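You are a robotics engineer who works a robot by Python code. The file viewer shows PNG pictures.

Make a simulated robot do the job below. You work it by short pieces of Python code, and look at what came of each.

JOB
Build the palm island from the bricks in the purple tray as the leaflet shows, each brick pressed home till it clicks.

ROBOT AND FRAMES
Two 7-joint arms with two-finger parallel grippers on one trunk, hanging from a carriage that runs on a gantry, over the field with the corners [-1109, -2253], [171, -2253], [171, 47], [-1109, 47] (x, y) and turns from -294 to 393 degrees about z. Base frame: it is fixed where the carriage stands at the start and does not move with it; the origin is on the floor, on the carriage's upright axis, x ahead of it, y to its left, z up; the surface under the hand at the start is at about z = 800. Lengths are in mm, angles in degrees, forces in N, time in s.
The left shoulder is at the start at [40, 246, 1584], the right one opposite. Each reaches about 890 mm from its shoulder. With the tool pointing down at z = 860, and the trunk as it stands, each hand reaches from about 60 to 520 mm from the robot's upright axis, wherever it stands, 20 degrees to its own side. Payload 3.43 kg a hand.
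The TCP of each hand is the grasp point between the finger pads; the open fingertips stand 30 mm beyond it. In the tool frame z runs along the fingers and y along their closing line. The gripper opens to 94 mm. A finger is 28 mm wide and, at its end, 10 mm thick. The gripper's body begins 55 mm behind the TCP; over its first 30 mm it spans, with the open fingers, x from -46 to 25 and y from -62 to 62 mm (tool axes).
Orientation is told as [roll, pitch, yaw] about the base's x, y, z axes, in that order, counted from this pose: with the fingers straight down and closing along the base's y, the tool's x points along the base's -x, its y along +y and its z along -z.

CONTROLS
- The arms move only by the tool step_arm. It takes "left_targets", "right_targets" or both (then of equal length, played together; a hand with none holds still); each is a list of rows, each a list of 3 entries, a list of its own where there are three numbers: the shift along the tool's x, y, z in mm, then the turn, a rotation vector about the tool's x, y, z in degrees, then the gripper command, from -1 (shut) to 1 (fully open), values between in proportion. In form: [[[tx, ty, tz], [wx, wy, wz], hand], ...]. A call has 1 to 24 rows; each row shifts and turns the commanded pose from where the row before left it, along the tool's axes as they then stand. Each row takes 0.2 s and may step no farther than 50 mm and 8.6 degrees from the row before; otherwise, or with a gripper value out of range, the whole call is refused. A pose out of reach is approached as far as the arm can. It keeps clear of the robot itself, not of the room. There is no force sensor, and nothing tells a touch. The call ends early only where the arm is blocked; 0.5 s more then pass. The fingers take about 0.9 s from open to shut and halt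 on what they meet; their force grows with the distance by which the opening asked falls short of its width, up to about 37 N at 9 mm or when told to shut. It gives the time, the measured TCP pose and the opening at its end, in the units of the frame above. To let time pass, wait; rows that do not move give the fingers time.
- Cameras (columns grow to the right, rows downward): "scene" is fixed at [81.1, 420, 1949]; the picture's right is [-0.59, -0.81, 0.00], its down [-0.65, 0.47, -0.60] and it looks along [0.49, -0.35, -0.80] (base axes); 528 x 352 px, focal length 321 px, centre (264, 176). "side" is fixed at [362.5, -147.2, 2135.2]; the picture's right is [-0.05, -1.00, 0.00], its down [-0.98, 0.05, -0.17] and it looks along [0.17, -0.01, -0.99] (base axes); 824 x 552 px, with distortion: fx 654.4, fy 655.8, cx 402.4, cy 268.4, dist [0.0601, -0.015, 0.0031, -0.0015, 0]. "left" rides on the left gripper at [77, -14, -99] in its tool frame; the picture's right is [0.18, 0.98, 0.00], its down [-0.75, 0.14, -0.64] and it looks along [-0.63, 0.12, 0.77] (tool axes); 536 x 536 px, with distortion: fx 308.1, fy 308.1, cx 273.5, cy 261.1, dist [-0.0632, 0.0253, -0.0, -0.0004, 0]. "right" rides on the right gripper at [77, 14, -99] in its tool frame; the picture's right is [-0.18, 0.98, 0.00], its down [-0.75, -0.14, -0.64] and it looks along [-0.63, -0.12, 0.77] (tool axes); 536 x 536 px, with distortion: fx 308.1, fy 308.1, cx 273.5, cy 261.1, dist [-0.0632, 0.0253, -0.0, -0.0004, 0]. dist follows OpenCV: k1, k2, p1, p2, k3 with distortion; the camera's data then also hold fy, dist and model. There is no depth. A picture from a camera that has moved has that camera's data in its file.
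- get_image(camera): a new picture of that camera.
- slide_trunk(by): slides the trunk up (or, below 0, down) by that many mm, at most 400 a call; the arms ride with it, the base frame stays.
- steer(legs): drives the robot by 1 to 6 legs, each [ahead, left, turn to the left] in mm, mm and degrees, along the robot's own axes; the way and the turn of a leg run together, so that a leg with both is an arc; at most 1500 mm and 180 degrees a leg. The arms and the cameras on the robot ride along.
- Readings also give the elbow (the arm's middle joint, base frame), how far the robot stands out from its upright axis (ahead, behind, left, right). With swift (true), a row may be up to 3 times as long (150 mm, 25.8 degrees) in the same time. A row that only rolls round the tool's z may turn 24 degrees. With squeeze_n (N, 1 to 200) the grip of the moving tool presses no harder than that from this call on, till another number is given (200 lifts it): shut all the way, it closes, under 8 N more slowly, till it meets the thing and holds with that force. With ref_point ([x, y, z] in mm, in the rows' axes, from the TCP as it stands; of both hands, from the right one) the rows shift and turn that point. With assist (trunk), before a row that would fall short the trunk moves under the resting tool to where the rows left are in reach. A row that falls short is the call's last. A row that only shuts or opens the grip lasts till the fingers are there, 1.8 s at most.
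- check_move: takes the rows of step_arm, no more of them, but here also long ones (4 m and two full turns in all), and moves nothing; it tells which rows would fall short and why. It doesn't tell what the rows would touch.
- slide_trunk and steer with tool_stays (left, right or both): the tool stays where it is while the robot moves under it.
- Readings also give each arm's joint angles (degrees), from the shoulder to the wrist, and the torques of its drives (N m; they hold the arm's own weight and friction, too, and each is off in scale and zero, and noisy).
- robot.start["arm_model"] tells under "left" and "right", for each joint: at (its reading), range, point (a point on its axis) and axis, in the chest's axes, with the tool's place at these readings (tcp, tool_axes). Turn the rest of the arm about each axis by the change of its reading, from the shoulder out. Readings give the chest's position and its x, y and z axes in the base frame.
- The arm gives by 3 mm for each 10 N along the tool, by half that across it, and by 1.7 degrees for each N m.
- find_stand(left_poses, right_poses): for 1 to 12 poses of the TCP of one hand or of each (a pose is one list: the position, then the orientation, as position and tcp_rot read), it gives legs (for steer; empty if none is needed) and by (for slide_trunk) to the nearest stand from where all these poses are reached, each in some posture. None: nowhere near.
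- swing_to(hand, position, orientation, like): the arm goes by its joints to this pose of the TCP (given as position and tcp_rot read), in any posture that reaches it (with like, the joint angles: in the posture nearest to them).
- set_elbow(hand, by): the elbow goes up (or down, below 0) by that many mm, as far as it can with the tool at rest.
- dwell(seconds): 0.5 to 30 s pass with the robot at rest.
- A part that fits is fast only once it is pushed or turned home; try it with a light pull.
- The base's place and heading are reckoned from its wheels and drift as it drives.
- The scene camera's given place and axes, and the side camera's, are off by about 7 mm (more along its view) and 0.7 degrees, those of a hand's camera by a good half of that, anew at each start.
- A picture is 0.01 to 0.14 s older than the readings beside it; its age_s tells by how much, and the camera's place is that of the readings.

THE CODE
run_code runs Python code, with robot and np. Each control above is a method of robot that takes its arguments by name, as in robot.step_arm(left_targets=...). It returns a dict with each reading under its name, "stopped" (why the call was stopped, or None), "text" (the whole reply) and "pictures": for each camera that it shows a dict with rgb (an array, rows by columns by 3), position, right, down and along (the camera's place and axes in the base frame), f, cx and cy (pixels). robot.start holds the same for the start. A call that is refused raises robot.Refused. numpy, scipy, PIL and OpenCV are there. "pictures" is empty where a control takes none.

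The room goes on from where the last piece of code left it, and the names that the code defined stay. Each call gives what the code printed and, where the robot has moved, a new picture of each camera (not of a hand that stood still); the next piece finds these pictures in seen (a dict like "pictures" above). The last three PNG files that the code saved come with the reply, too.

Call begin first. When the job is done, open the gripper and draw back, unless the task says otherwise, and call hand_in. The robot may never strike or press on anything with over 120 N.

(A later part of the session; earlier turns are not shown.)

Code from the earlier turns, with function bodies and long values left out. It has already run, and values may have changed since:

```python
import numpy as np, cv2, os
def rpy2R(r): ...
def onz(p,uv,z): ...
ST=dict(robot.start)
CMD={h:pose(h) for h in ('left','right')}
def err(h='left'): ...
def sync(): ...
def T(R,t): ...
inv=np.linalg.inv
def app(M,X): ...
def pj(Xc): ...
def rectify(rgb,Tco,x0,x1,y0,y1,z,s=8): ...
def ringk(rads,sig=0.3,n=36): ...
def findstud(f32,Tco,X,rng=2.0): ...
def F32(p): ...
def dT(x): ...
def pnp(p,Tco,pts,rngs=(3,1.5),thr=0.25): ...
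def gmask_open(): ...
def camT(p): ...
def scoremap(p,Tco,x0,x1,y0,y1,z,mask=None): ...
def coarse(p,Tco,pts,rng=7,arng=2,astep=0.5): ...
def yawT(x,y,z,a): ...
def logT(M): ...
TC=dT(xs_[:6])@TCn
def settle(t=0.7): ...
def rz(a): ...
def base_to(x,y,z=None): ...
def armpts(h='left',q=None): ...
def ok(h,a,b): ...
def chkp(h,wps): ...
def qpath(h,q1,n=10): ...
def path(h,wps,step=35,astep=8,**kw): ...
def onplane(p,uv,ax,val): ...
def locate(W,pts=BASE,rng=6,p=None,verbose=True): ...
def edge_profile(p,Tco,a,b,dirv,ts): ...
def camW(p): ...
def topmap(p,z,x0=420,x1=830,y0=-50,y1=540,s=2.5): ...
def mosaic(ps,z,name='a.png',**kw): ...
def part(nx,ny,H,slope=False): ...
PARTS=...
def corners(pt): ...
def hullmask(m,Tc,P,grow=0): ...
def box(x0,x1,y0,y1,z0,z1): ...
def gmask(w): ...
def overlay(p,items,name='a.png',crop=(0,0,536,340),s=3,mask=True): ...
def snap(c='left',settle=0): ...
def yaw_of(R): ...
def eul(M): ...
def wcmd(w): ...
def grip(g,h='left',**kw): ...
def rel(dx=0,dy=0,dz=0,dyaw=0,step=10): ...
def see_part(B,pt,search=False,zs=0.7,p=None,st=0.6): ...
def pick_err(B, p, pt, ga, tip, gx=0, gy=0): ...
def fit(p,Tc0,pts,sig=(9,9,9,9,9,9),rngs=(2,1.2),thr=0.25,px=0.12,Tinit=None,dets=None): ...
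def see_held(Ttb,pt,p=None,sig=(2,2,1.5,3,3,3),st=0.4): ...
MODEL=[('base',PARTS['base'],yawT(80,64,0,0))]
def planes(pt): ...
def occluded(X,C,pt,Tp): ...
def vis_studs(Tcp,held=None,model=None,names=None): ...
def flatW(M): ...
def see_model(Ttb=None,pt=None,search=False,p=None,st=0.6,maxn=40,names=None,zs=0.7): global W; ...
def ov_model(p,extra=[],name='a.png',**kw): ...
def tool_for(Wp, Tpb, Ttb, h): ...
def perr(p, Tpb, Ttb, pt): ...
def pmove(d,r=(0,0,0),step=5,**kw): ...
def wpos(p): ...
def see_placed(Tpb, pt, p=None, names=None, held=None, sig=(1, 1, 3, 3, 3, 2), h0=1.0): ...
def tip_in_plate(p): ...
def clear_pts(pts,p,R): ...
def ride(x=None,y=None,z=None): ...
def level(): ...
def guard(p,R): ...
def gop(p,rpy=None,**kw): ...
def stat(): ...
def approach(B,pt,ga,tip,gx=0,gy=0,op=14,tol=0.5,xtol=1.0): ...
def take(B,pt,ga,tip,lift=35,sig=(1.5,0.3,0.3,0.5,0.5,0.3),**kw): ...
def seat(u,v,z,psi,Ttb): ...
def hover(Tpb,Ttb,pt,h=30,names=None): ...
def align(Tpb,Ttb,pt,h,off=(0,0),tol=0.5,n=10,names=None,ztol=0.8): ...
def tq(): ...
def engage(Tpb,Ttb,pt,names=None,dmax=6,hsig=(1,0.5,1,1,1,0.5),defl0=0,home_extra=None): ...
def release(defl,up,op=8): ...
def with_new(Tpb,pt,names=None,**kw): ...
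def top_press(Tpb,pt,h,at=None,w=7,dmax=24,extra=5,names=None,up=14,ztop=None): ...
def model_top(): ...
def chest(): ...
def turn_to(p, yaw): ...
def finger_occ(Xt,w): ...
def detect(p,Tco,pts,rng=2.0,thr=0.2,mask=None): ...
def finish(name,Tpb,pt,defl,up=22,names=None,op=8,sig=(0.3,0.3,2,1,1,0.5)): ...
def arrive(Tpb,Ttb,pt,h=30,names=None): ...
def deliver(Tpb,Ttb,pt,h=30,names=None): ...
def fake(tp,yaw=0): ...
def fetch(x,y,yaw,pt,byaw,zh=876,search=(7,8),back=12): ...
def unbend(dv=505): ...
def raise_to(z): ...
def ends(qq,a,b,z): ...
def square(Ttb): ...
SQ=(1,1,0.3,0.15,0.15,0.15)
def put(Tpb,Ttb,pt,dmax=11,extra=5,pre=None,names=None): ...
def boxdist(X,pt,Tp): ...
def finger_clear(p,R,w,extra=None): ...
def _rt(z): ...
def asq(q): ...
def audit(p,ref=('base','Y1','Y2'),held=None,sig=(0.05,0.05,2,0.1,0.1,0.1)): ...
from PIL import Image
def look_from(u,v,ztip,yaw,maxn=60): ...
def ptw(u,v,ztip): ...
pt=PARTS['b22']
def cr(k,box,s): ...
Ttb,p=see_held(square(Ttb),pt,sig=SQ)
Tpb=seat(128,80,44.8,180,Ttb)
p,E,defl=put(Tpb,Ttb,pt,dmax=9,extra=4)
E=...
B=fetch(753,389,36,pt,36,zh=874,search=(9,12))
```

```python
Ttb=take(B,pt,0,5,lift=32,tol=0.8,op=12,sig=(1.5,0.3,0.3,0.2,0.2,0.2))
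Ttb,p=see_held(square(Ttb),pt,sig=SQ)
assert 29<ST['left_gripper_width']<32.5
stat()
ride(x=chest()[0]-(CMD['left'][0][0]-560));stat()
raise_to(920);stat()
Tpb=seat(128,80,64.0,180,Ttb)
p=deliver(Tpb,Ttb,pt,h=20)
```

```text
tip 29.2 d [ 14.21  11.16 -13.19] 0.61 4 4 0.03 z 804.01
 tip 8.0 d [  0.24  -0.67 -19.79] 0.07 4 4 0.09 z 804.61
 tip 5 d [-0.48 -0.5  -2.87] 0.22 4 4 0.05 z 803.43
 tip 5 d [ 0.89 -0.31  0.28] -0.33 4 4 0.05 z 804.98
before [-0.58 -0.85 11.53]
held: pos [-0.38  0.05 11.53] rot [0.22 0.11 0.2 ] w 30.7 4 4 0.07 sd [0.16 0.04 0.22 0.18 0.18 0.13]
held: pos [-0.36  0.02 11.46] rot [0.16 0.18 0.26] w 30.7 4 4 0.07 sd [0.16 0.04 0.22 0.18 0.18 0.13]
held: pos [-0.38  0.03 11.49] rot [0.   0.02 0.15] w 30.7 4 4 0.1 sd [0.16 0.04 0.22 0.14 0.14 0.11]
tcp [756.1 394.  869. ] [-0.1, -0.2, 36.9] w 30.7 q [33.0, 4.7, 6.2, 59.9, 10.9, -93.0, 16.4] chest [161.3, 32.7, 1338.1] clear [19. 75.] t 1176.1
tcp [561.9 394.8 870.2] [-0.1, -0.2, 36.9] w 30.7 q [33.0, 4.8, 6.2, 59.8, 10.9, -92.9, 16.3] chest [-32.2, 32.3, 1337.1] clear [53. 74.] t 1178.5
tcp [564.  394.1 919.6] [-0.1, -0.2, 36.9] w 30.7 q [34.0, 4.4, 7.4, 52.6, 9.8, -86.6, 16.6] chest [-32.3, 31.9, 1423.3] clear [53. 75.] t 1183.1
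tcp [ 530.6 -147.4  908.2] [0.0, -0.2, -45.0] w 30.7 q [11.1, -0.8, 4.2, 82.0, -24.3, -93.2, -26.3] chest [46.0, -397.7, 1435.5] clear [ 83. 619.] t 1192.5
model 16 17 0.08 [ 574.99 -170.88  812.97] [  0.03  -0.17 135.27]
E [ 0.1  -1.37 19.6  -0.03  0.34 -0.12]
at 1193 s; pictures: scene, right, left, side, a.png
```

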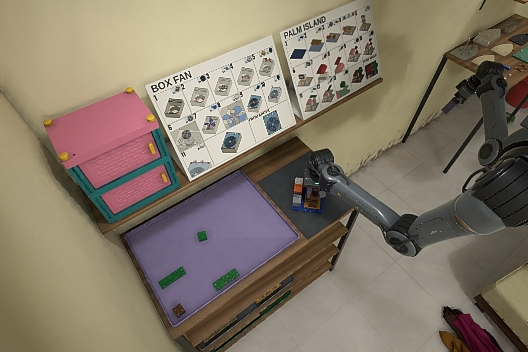

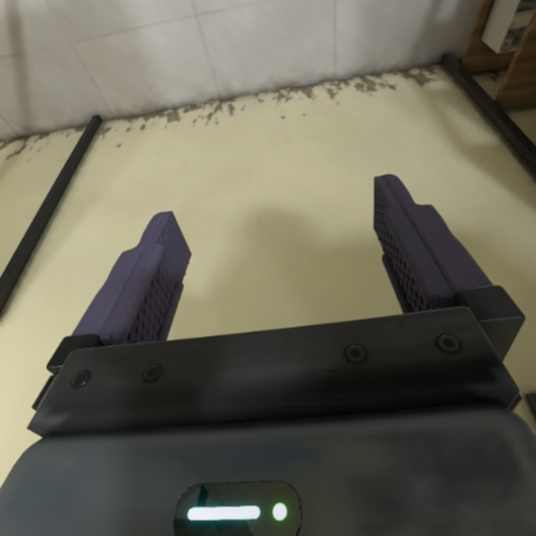

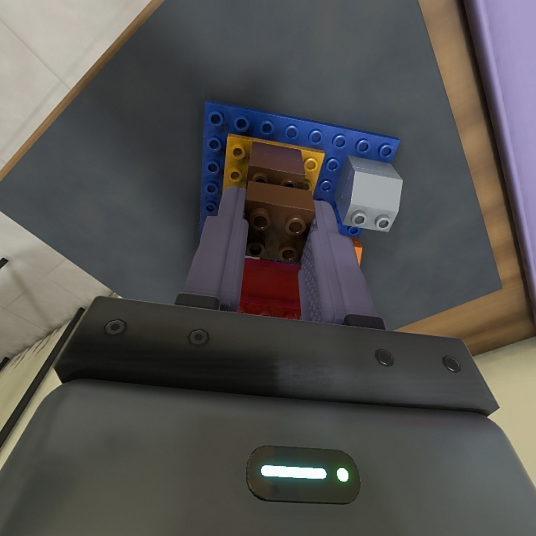

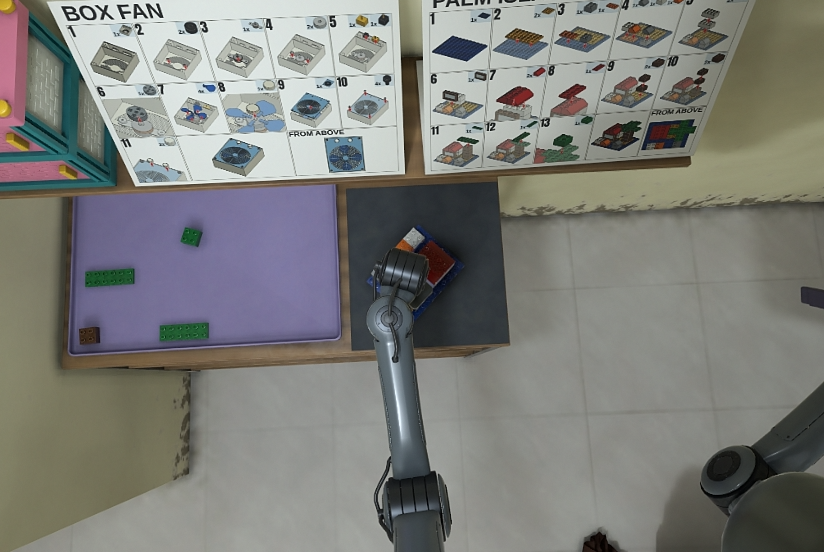

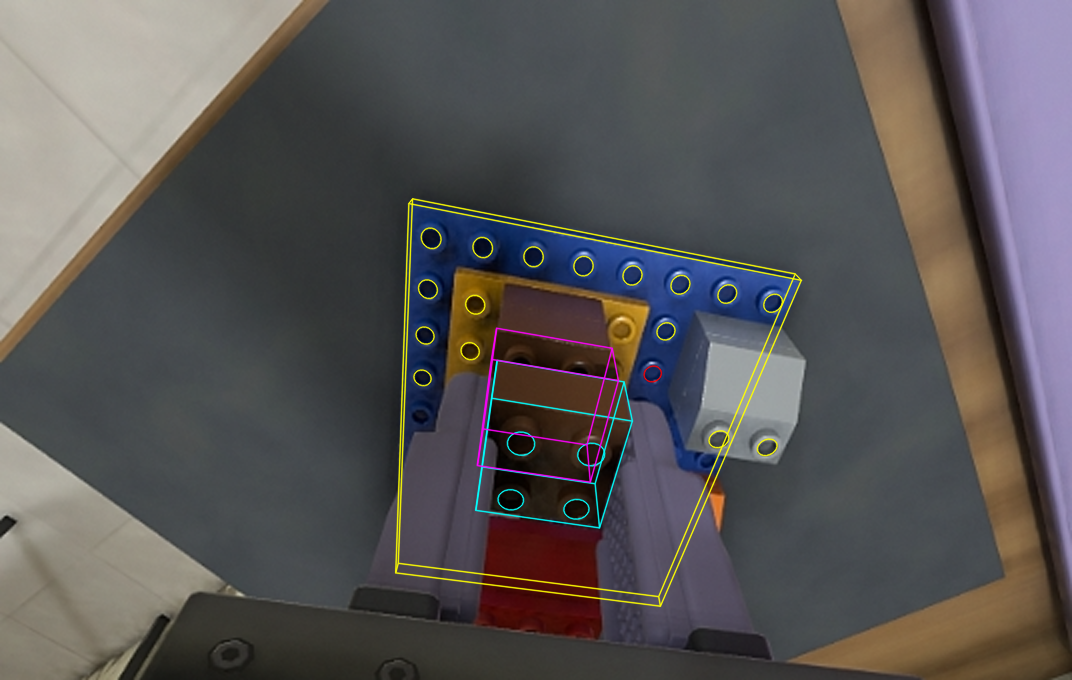

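```python
Taim=seat(127.6,79.9,64.0,180,Ttb)
p,E,defl=put(Taim,Ttb,pt,dmax=9,extra=4)
Image.fromarray(p['rgb'][80:320,150:460]).resize((1240,960),Image.LANCZOS).save('a.png')
if E[2]<0.8:
    E=finish('br3',Tpb,pt,defl,up=28)
```

```text
al [ 0.49 -1.25 19.65 -0.02  0.36 -0.15] 16 17
 al [ 0.9  -0.44  5.29 -0.    0.28 -0.15] 14 14
 al [0.78 0.58 5.31 0.05 0.34 0.34] 14 14
 al [ 0.74  0.41  5.26  0.13  0.28 -0.17] 14 14
 al [-0.27  0.31  5.09 -0.01  0.31 -0.11] 15 15
 en [-0.11 -0.66  4.27 -0.06  0.41  0.07] hand h 4.25 defl 1.0 tq 0.2 14 4
 en [ 0.49 -0.2   4.89 -0.05  0.43 -0.02] hand h 4.89 defl 1.1 tq 0.3 14 4
 en [ 0.35 -0.3   3.98  0.08  0.37 -0.06] hand h 4.01 defl 1.5 tq 0.1 14 4
 en [-0.01 -0.09  3.38 -0.11  0.31  0.06] hand h 3.38 defl 2.0 tq -0.4 14 4
 en [ 0.01 -0.14  2.94 -0.09  0.3   0.02] hand h 2.94 defl 4.1 tq -2.4 14 4
 en [ 0.03 -0.1   0.45 -0.13  0.11  0.13] hand h 0.32 defl 4.0 tq -2.1 14 4
 en [-0.16 -0.32 -0.11  0.16 -0.13  0.1 ] hand h -0.07 defl 6.1 tq -4.7 15 4
 en [-0.19 -0.23 -0.08  0.13 -0.01  0.13] hand h -0.07 defl 8.3 tq -5.9 15 4
placed [0.01 0.17 0.66 0.79 0.04 0.02] 4 4 sd [0.11 0.45 0.43] ref 26
at 1214 s; pictures: scene, left, side, a.png, b.png
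```

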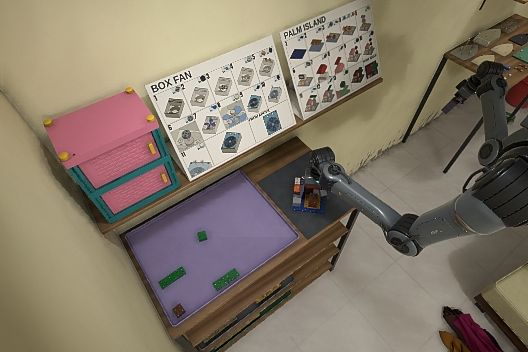

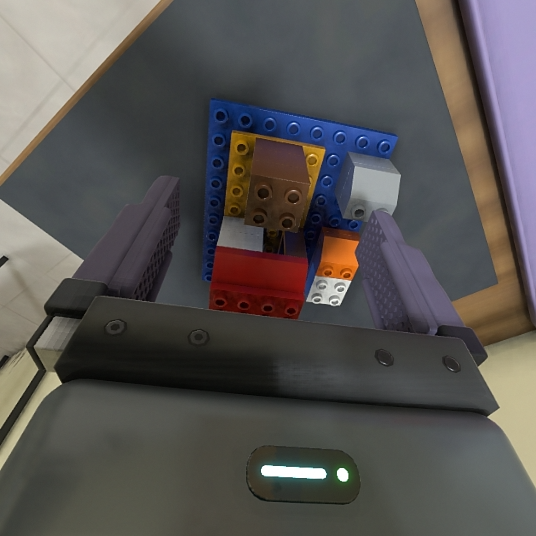

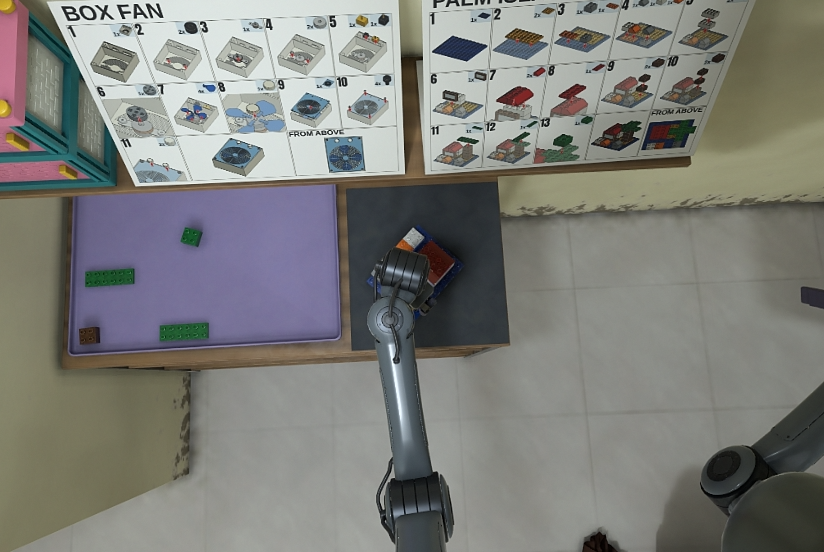

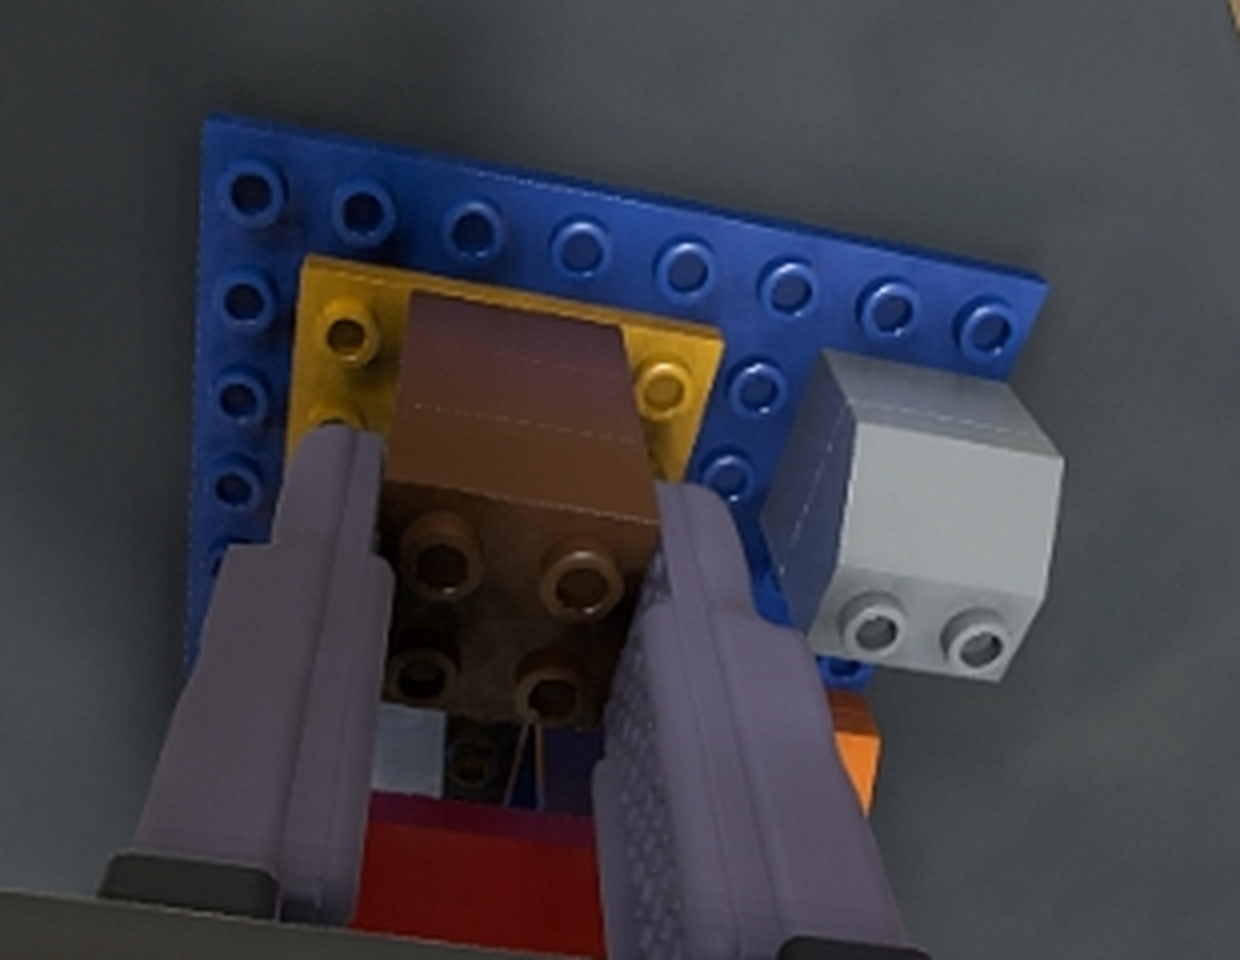

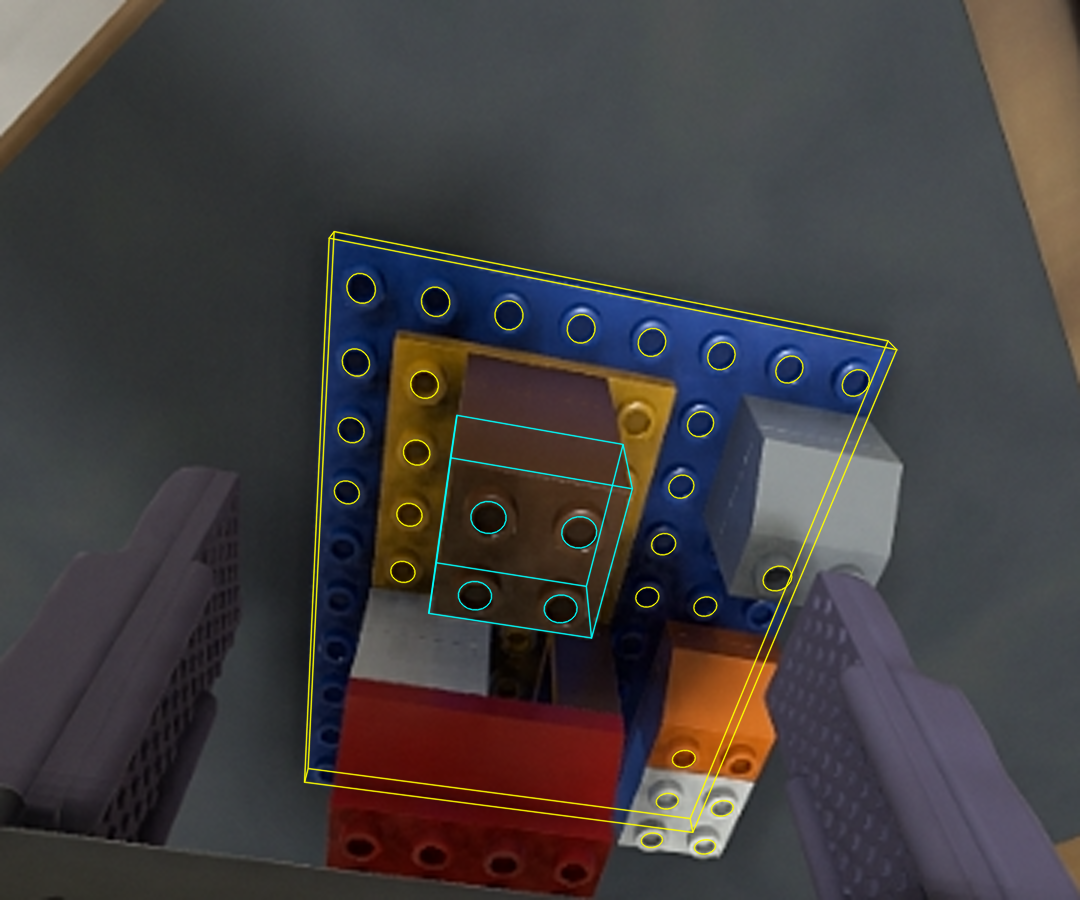

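```python
B=fetch(481,481,95,pt,5,zh=880,search=(9,12))
qq=snap()
Image.fromarray(qq['rgb'][:340]).resize((1608,1020),Image.LANCZOS).save('b.png')
```

```text
tcp [480.1 468.2 882.8] [0.1, 0.1, 95.2] w 93.9 q [18.2, 7.3, 14.6, 74.5, 28.8, -94.6, 48.3] chest [-8.2, 22.0, 1386.1] clear [137.  25.] t 1227.1
[480.65 482.2  827.85] [0.03 0.03 4.65] 4 4 0.06
at 1228 s; pictures: scene, right, left, side, a.png, b.png
```

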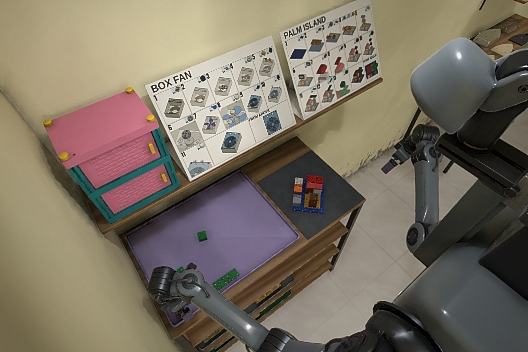

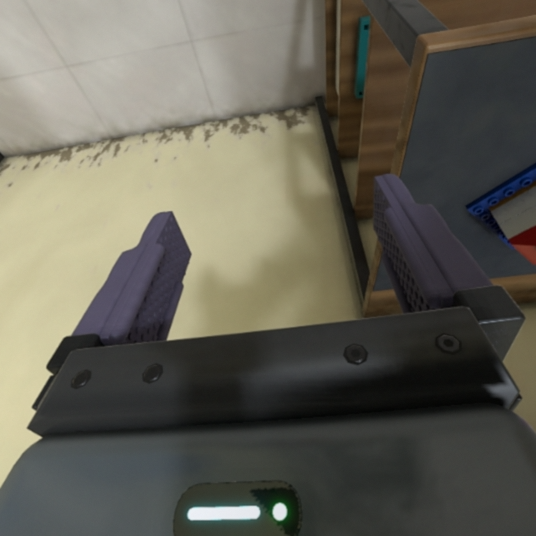

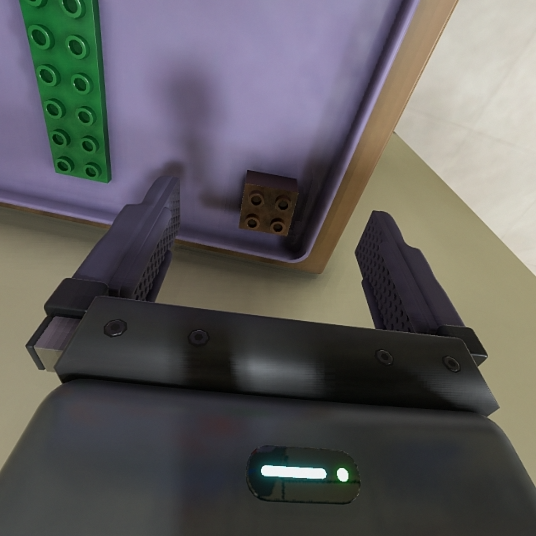

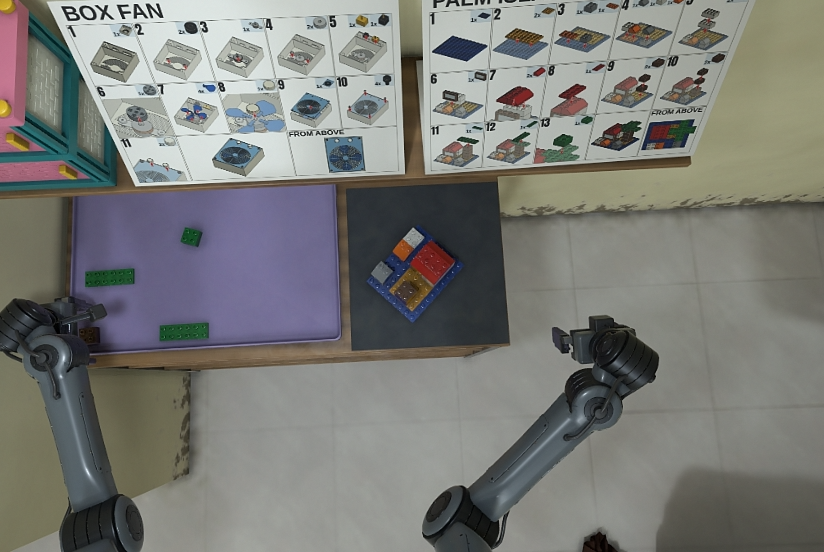

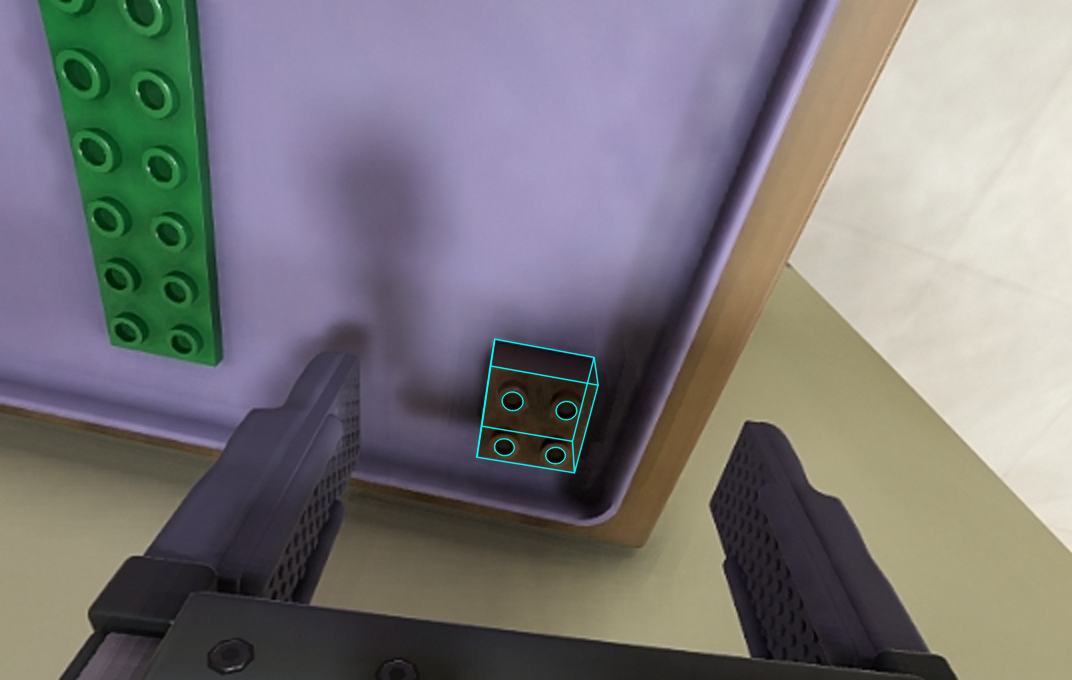

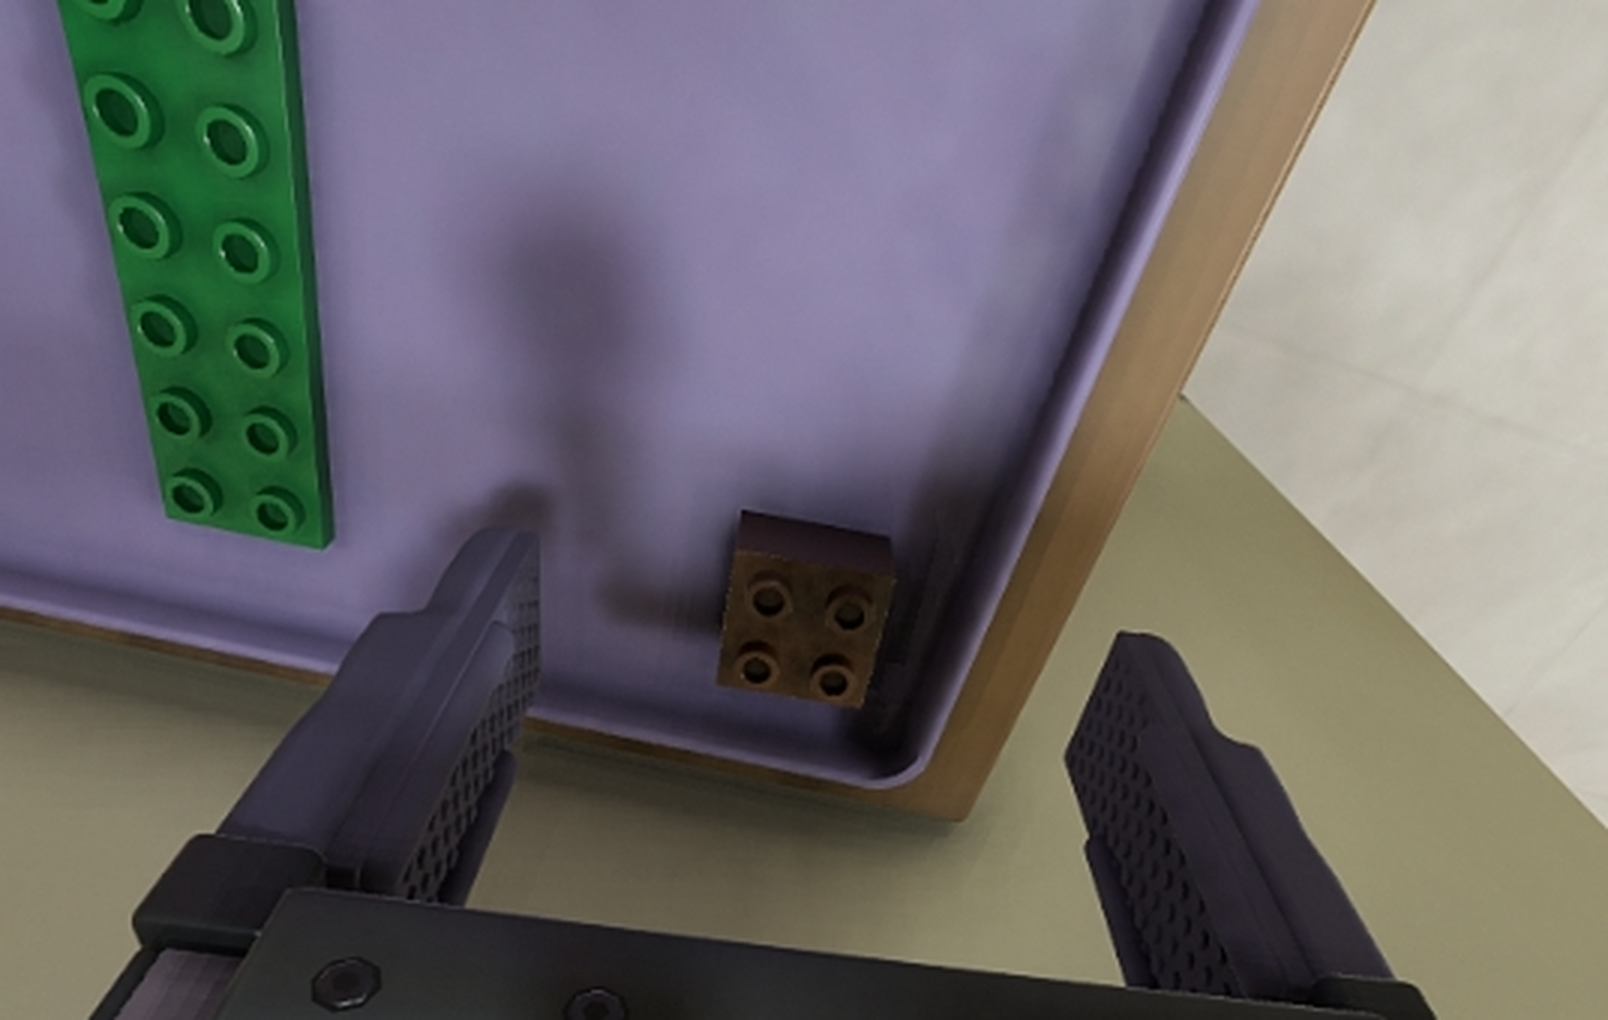

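```python
for uv in [(1100,330),(1003,545),(952,660),(1035,545),(975,560),(940,600)]:
    print(uv,[onz(qq,np.array(uv)/3-0.33,z)[:2].round(1) for z in (804,814,820)])
print(guard(np.array([480.6,482.2,842]),rpy2R([0,0,94.65]))[0])
Bp,_,inf=see_part(yawT(596,449,0,90),PARTS['p26'],search=(7,6),p=dict(qq));print('P1',Bp[:3,3],eul(Bp),inf['good'],inf['n'],inf['med'])
```

```text
(1100, 330) [array([442., 419.]), array([445.4, 417.5]), array([447.4, 416.6])]
(1003, 545) [array([442.6, 462.5]), array([445.9, 458.6]), array([447.9, 456.2])]
(952, 660) [array([442.7, 491.5]), array([446.1, 485.9]), array([448.1, 482.6])]
(1035, 545) [array([436.2, 460.7]), array([439.9, 456.8]), array([442.2, 454.5])]
(975, 560) [array([446.9, 467.3]), array([450. , 463.1]), array([451.8, 460.5])]
(940, 600) [array([450.6, 478.1]), array([453.5, 473.2]), array([455.2, 470.3])]
(np.float64(134.41583858104377), np.float64(12.925146105258364))
P1 [597.23 449.24 815.42] [-0.05  0.   91.5 ] 10 10 0.05
at 1228 s; pictures: none, as the robot has not moved
```

```python
Ttb=take(B,pt,90,8,lift=45,tol=0.8,op=7,sig=(1.5,0.3,0.3,0.2,0.2,0.2))
Ttb,p=see_held(square(Ttb),pt,sig=SQ)
assert 29<ST['left_gripper_width']<32.5
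gop(CMD['left'][0]+[0,-120,0]);stat()
```

```text
tip 29.2 d [  1.34  14.2  -17.76] -0.5 4 4 0.1 z 803.64
 tip 11.0 d [ -0.66   0.75 -18.84] -0.02 4 4 0.06 z 804.06
 tip 8 d [-0.67 -0.15 -1.95] 0.0 4 4 0.04 z 803.85
 tip 8 d [ 0.05 -0.39 -0.3 ] -0.14 4 4 0.08 z 805.2
before [ 0.43  0.   15.1 ]
held: pos [ 0.53  0.13 14.99] rot [  0.3   -0.06 -89.9 ] w 30.3 4 4 0.09 sd [0.04 0.14 0.21 0.18 0.18 0.13]
held: pos [ 0.51  0.13 15.03] rot [  0.26  -0.06 -89.87] w 30.3 4 4 0.08 sd [0.04 0.14 0.2  0.18 0.18 0.13]
held: pos [ 0.57  0.11 14.94] rot [  0.06  -0.   -89.88] w 30.3 4 4 0.09 sd [0.04 0.15 0.22 0.14 0.14 0.11]
tcp [478.9 364.5 886.4] [0.0, 0.0, 94.8] w 30.3 q [13.6, 4.7, 0.3, 82.8, 34.8, -98.0, 56.7] chest [-8.2, 22.1, 1386.1] clear [138. 130.] t 1241.5
at 1241 s; pictures: scene, left, side, a.png
```

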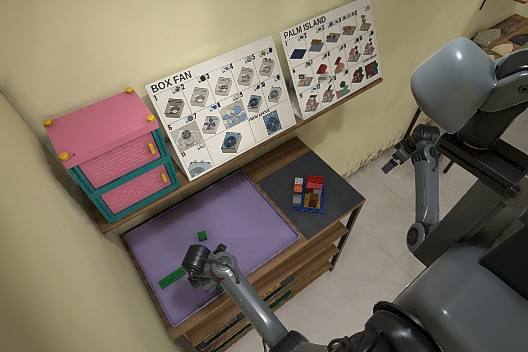

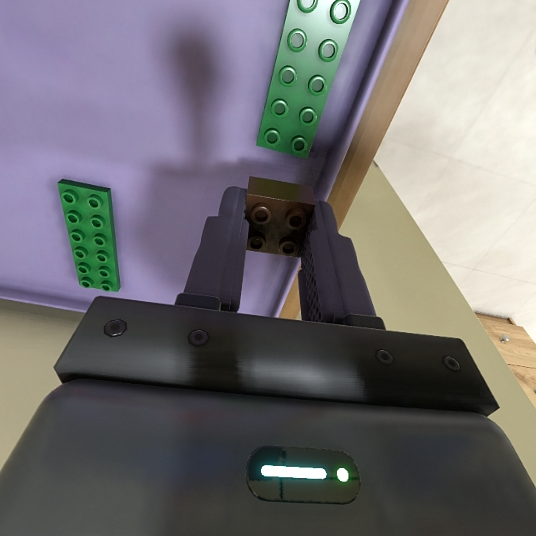

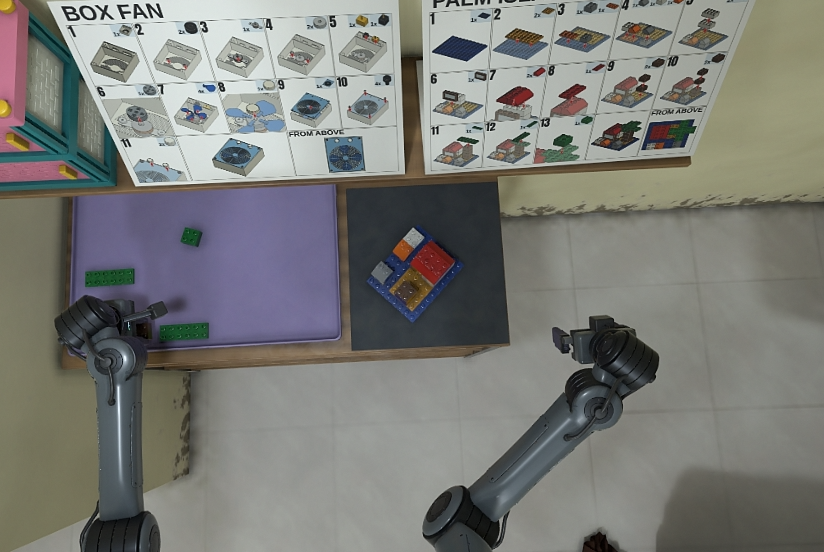

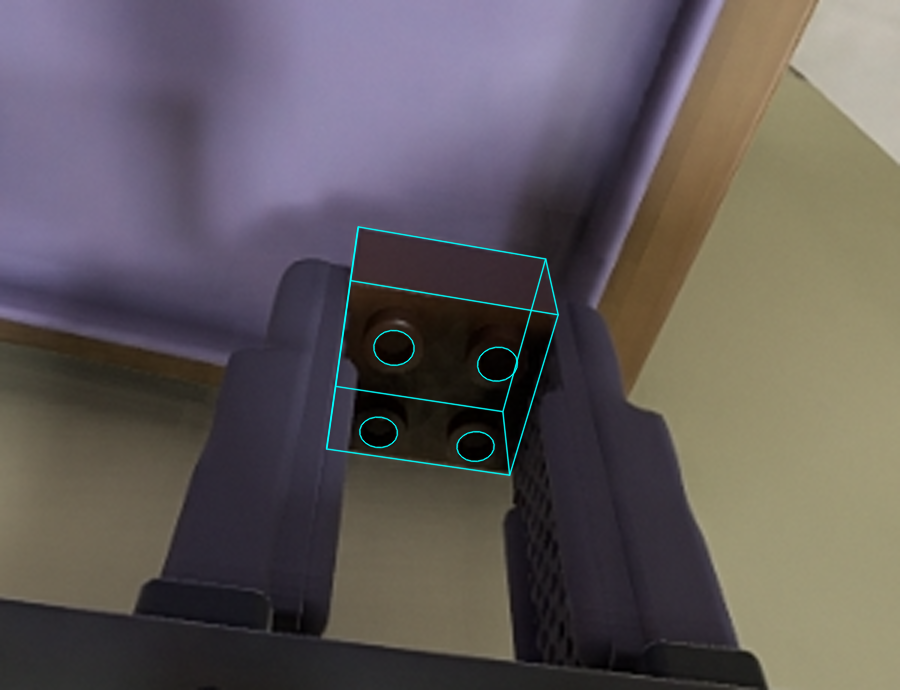

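```python
Tpb=seat(128,80,83.2,180,Ttb)
p=deliver(Tpb,Ttb,pt,h=20)
Ttb2,p=see_held(square(Ttb),pt,sig=SQ)
```

```text
tcp [ 530.5 -150.7  929.7] [0.1, -0.2, -44.8] w 30.3 q [11.0, -2.2, 4.4, 86.5, -23.5, -97.7, -26.8] chest [43.4, -390.5, 1431.4] clear [ 85. 623.] t 1253.0
model 20 21 0.14 [ 575.8  -172.81  811.81] [  0.23  -0.05 135.48]
E [ 0.27 -0.06 19.75 -0.43  0.31 -0.16]
held: pos [ 0.69  0.   14.84] rot [  0.07  -0.02 -89.87] w 30.3 4 4 0.11 sd [0.04 0.16 0.23 0.14 0.14 0.11]
at 1254 s; pictures: scene, right, left, side, a.png
```

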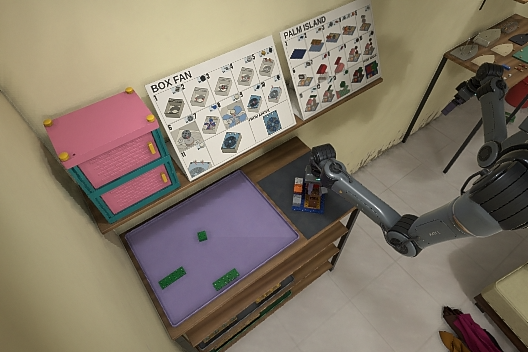

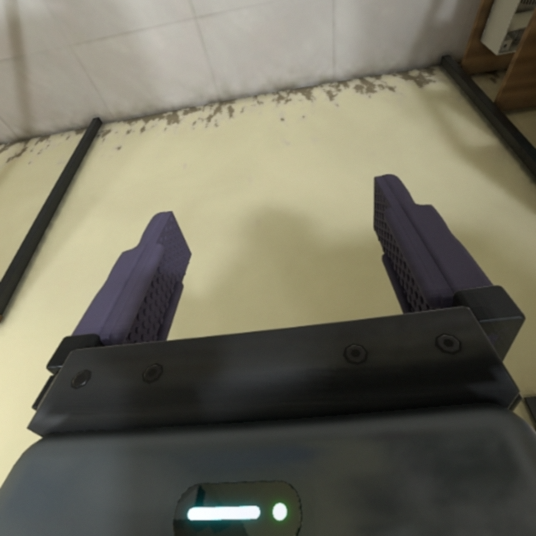

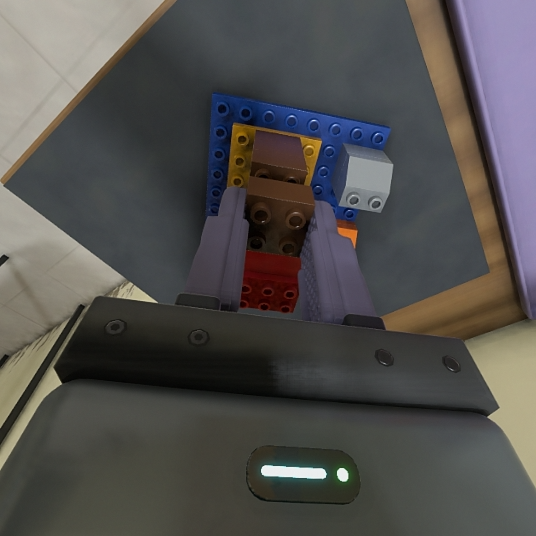

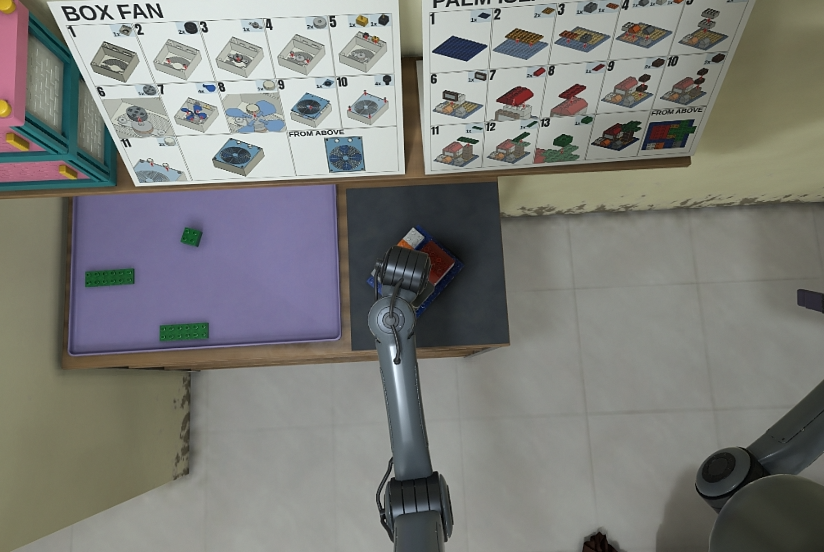

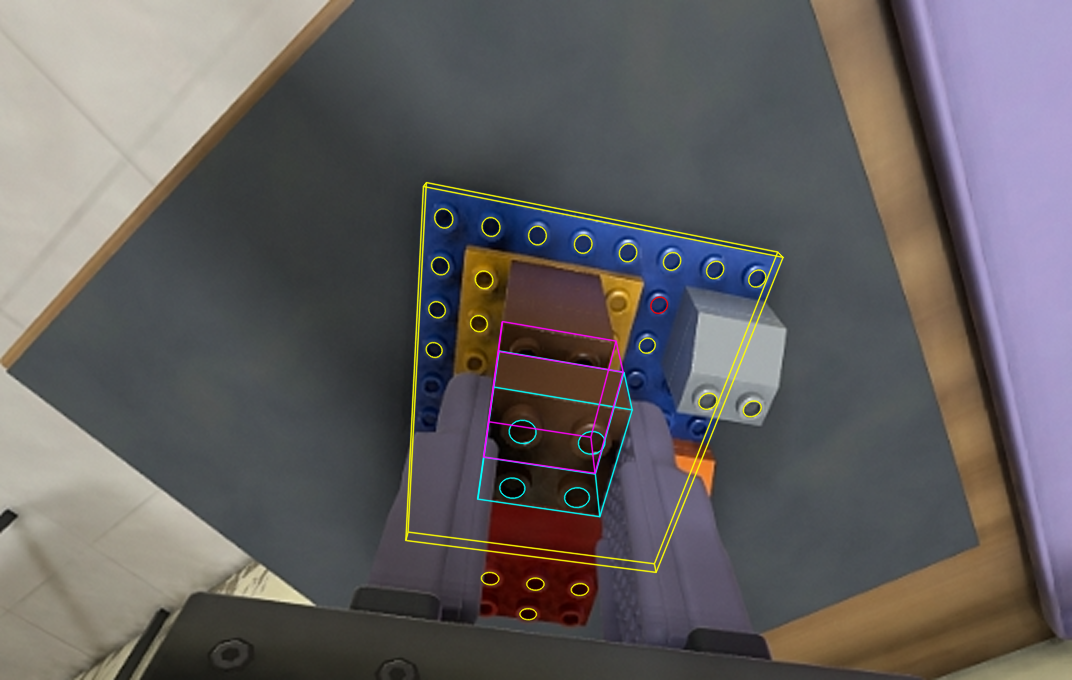

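```python
Ttb=Ttb2
NR=[m[0] for m in MODEL if m[0]!='redP']
Taim=seat(127.6,79.8,83.2,180,Ttb)
p,E=align(Taim,Ttb,pt,7.5,tol=0.7)
for nm in (None,NR):
    q=see_model(Ttb,pt,p=dict(p),names=nm);print(perr(q,Taim,Ttb,pt),q['inf']['good'],q['inf']['sd'])
ov_model(p,[(p['Tcp']@Taim,pt,(255,0,255)),(inv(TC)@Ttb,pt,(0,255,255))],name='a.png',crop=(200,100,360,280),s=6)
Image.fromarray(p['rgb'][100:280,200:360]).resize((960,1080),Image.LANCZOS).save('b.png')
```

```text
al [ 0.84  0.22 19.92 -0.37  0.43 -0.19] 19 19
 al [-0.03 -0.14  8.68 -0.27  0.33  0.29] 20 20
 al [-0.14 -0.08  6.99 -0.22  0.28  0.27] 20 20
[-0.15 -0.08  6.98 -0.22  0.28  0.27] 20 [0.03 0.02 0.07 0.06 0.09 0.04]
[-0.03 -0.14  7.24 -0.15  0.32  0.25] 17 [0.04 0.03 0.1  0.09 0.09 0.04]
at 1258 s; pictures: scene, left, side, a.png, b.png
```

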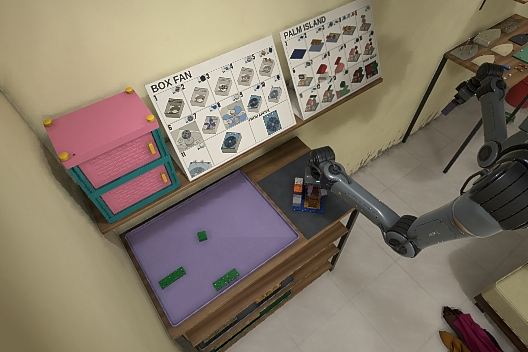

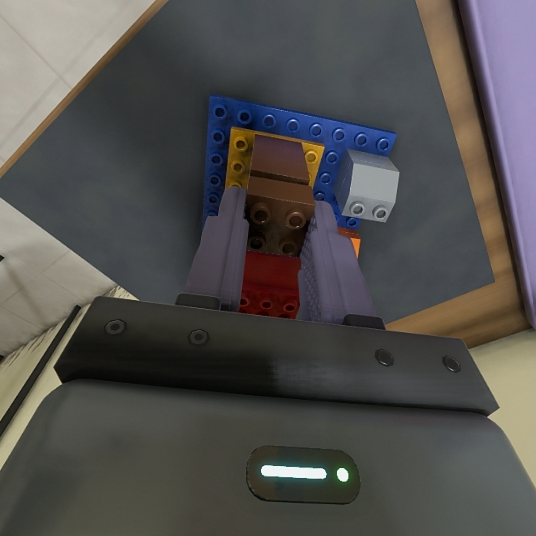

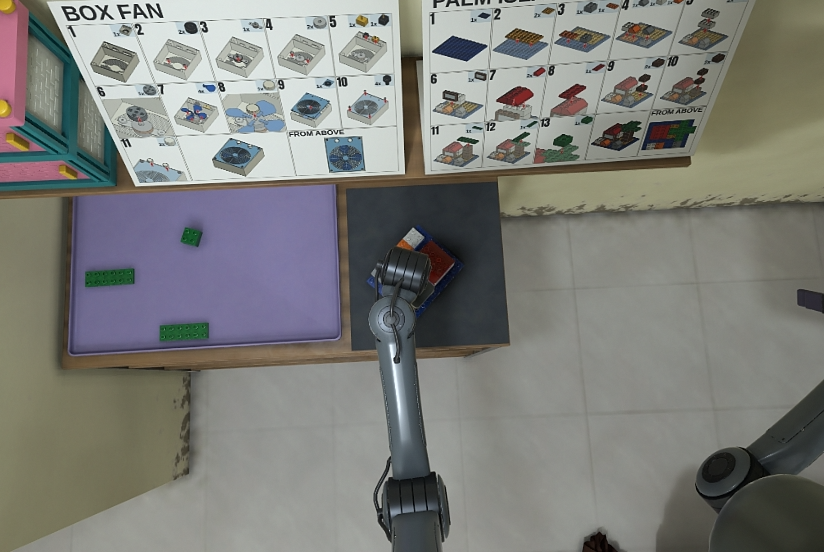

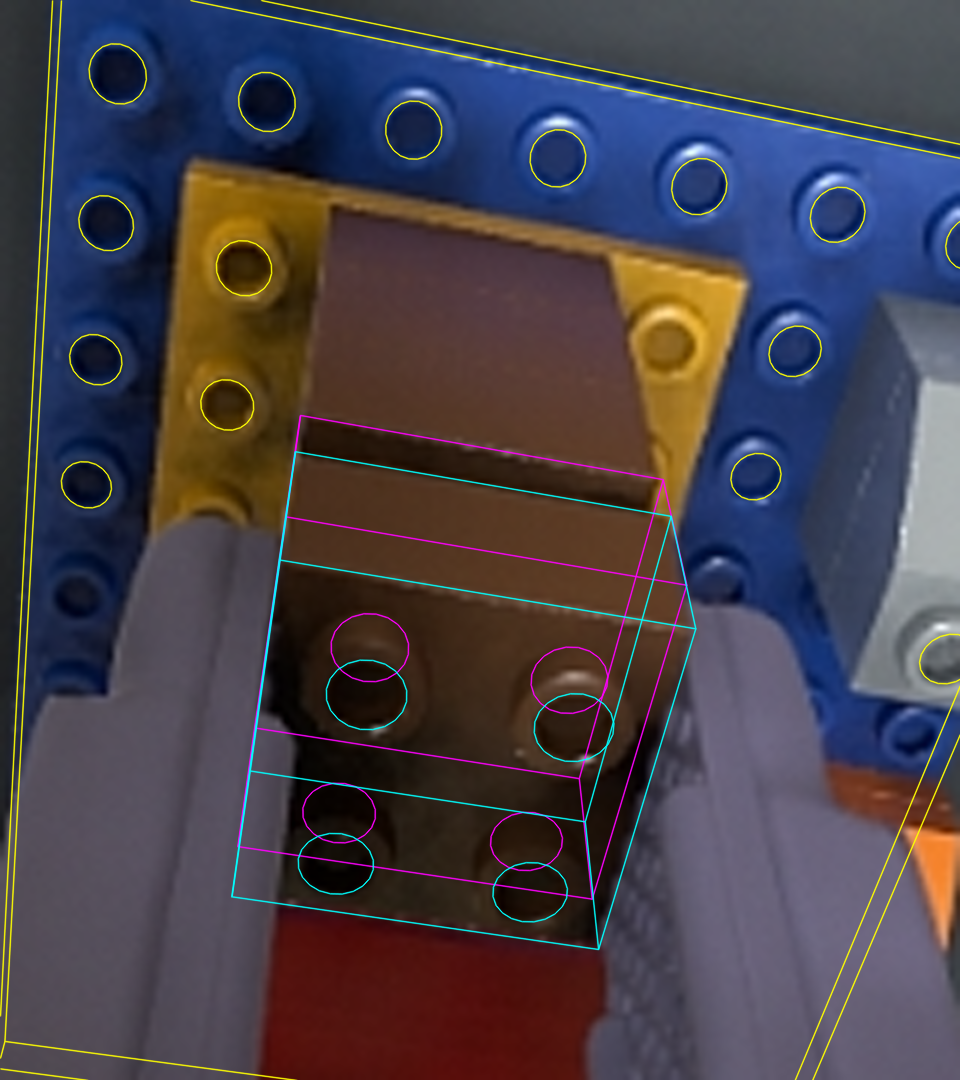

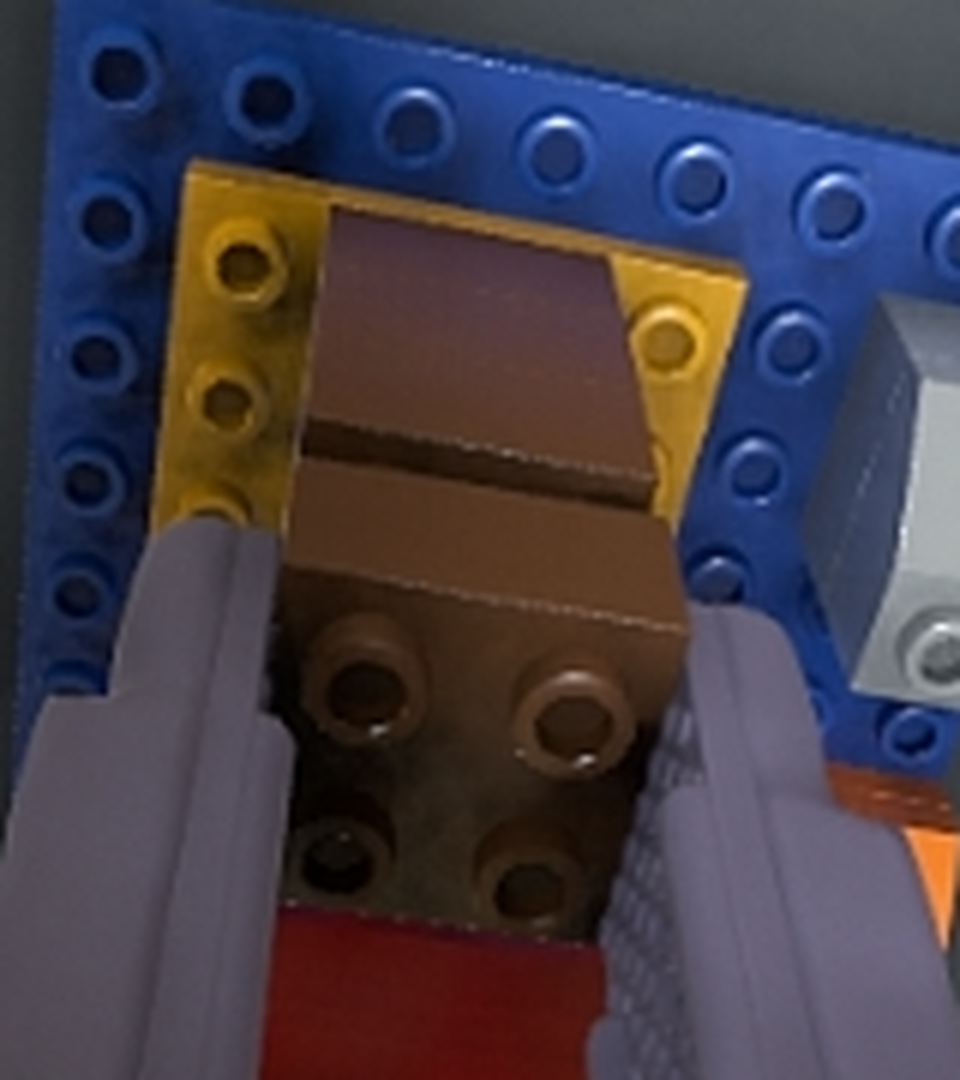

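```python
p,E,defl=put(Taim,Ttb,pt,dmax=9,extra=4)
Image.fromarray(p['rgb'][80:320,150:460]).resize((1240,960),Image.LANCZOS).save('a.png')
if E[2]<0.8:
    E=finish('br4',Tpb,pt,defl,up=28)
```

```text
al [-0.16 -0.08  7.01 -0.21  0.28  0.26] 20 20
 al [-0.13 -0.02  5.99 -0.31  0.32 -0.21] 20 20
 en [ 0.32  0.99  3.91 -0.27  0.5  -0.14] hand h 3.91 defl 0.6 tq -0.7 17 4
 en [ 0.62  0.01  3.97 -0.23  0.47 -0.06] hand h 3.94 defl 0.3 tq 0.3 17 4
 en [ 0.6  -0.01  3.96 -0.24  0.5  -0.1 ] hand h 3.93 defl 0.3 tq 0.1 17 4
 en [-0.04 -0.06  2.98 -0.09  0.3  -0.06] hand h 2.97 defl 0.0 tq -1.0 17 4
 en [-0.13 -0.09  2.51 -0.    0.18 -0.12] hand h 2.60 defl 2.2 tq -2.2 17 4
 en [-0.18 -0.08  1.    0.09 -0.02 -0.12] hand h 1.09 defl 3.2 tq -2.1 17 4
 en [-0.09 -0.2  -0.14  0.11  0.06 -0.11] hand h -0.08 defl 4.5 tq -3.0 17 4
 en [-0.3  -0.13 -0.1   0.06 -0.13 -0.09] hand h -0.06 defl 7.0 tq -4.4 17 4
 en [-0.34 -0.19 -0.1   0.14 -0.14 -0.08] hand h -0.06 defl 8.8 tq -6.1 17 4
placed [ 0.03  0.41  0.67  0.47 -0.19 -0.  ] 3 4 sd [0.12 0.5  0.52] ref 29
at 1276 s; pictures: scene, left, side, a.png, b.png
```

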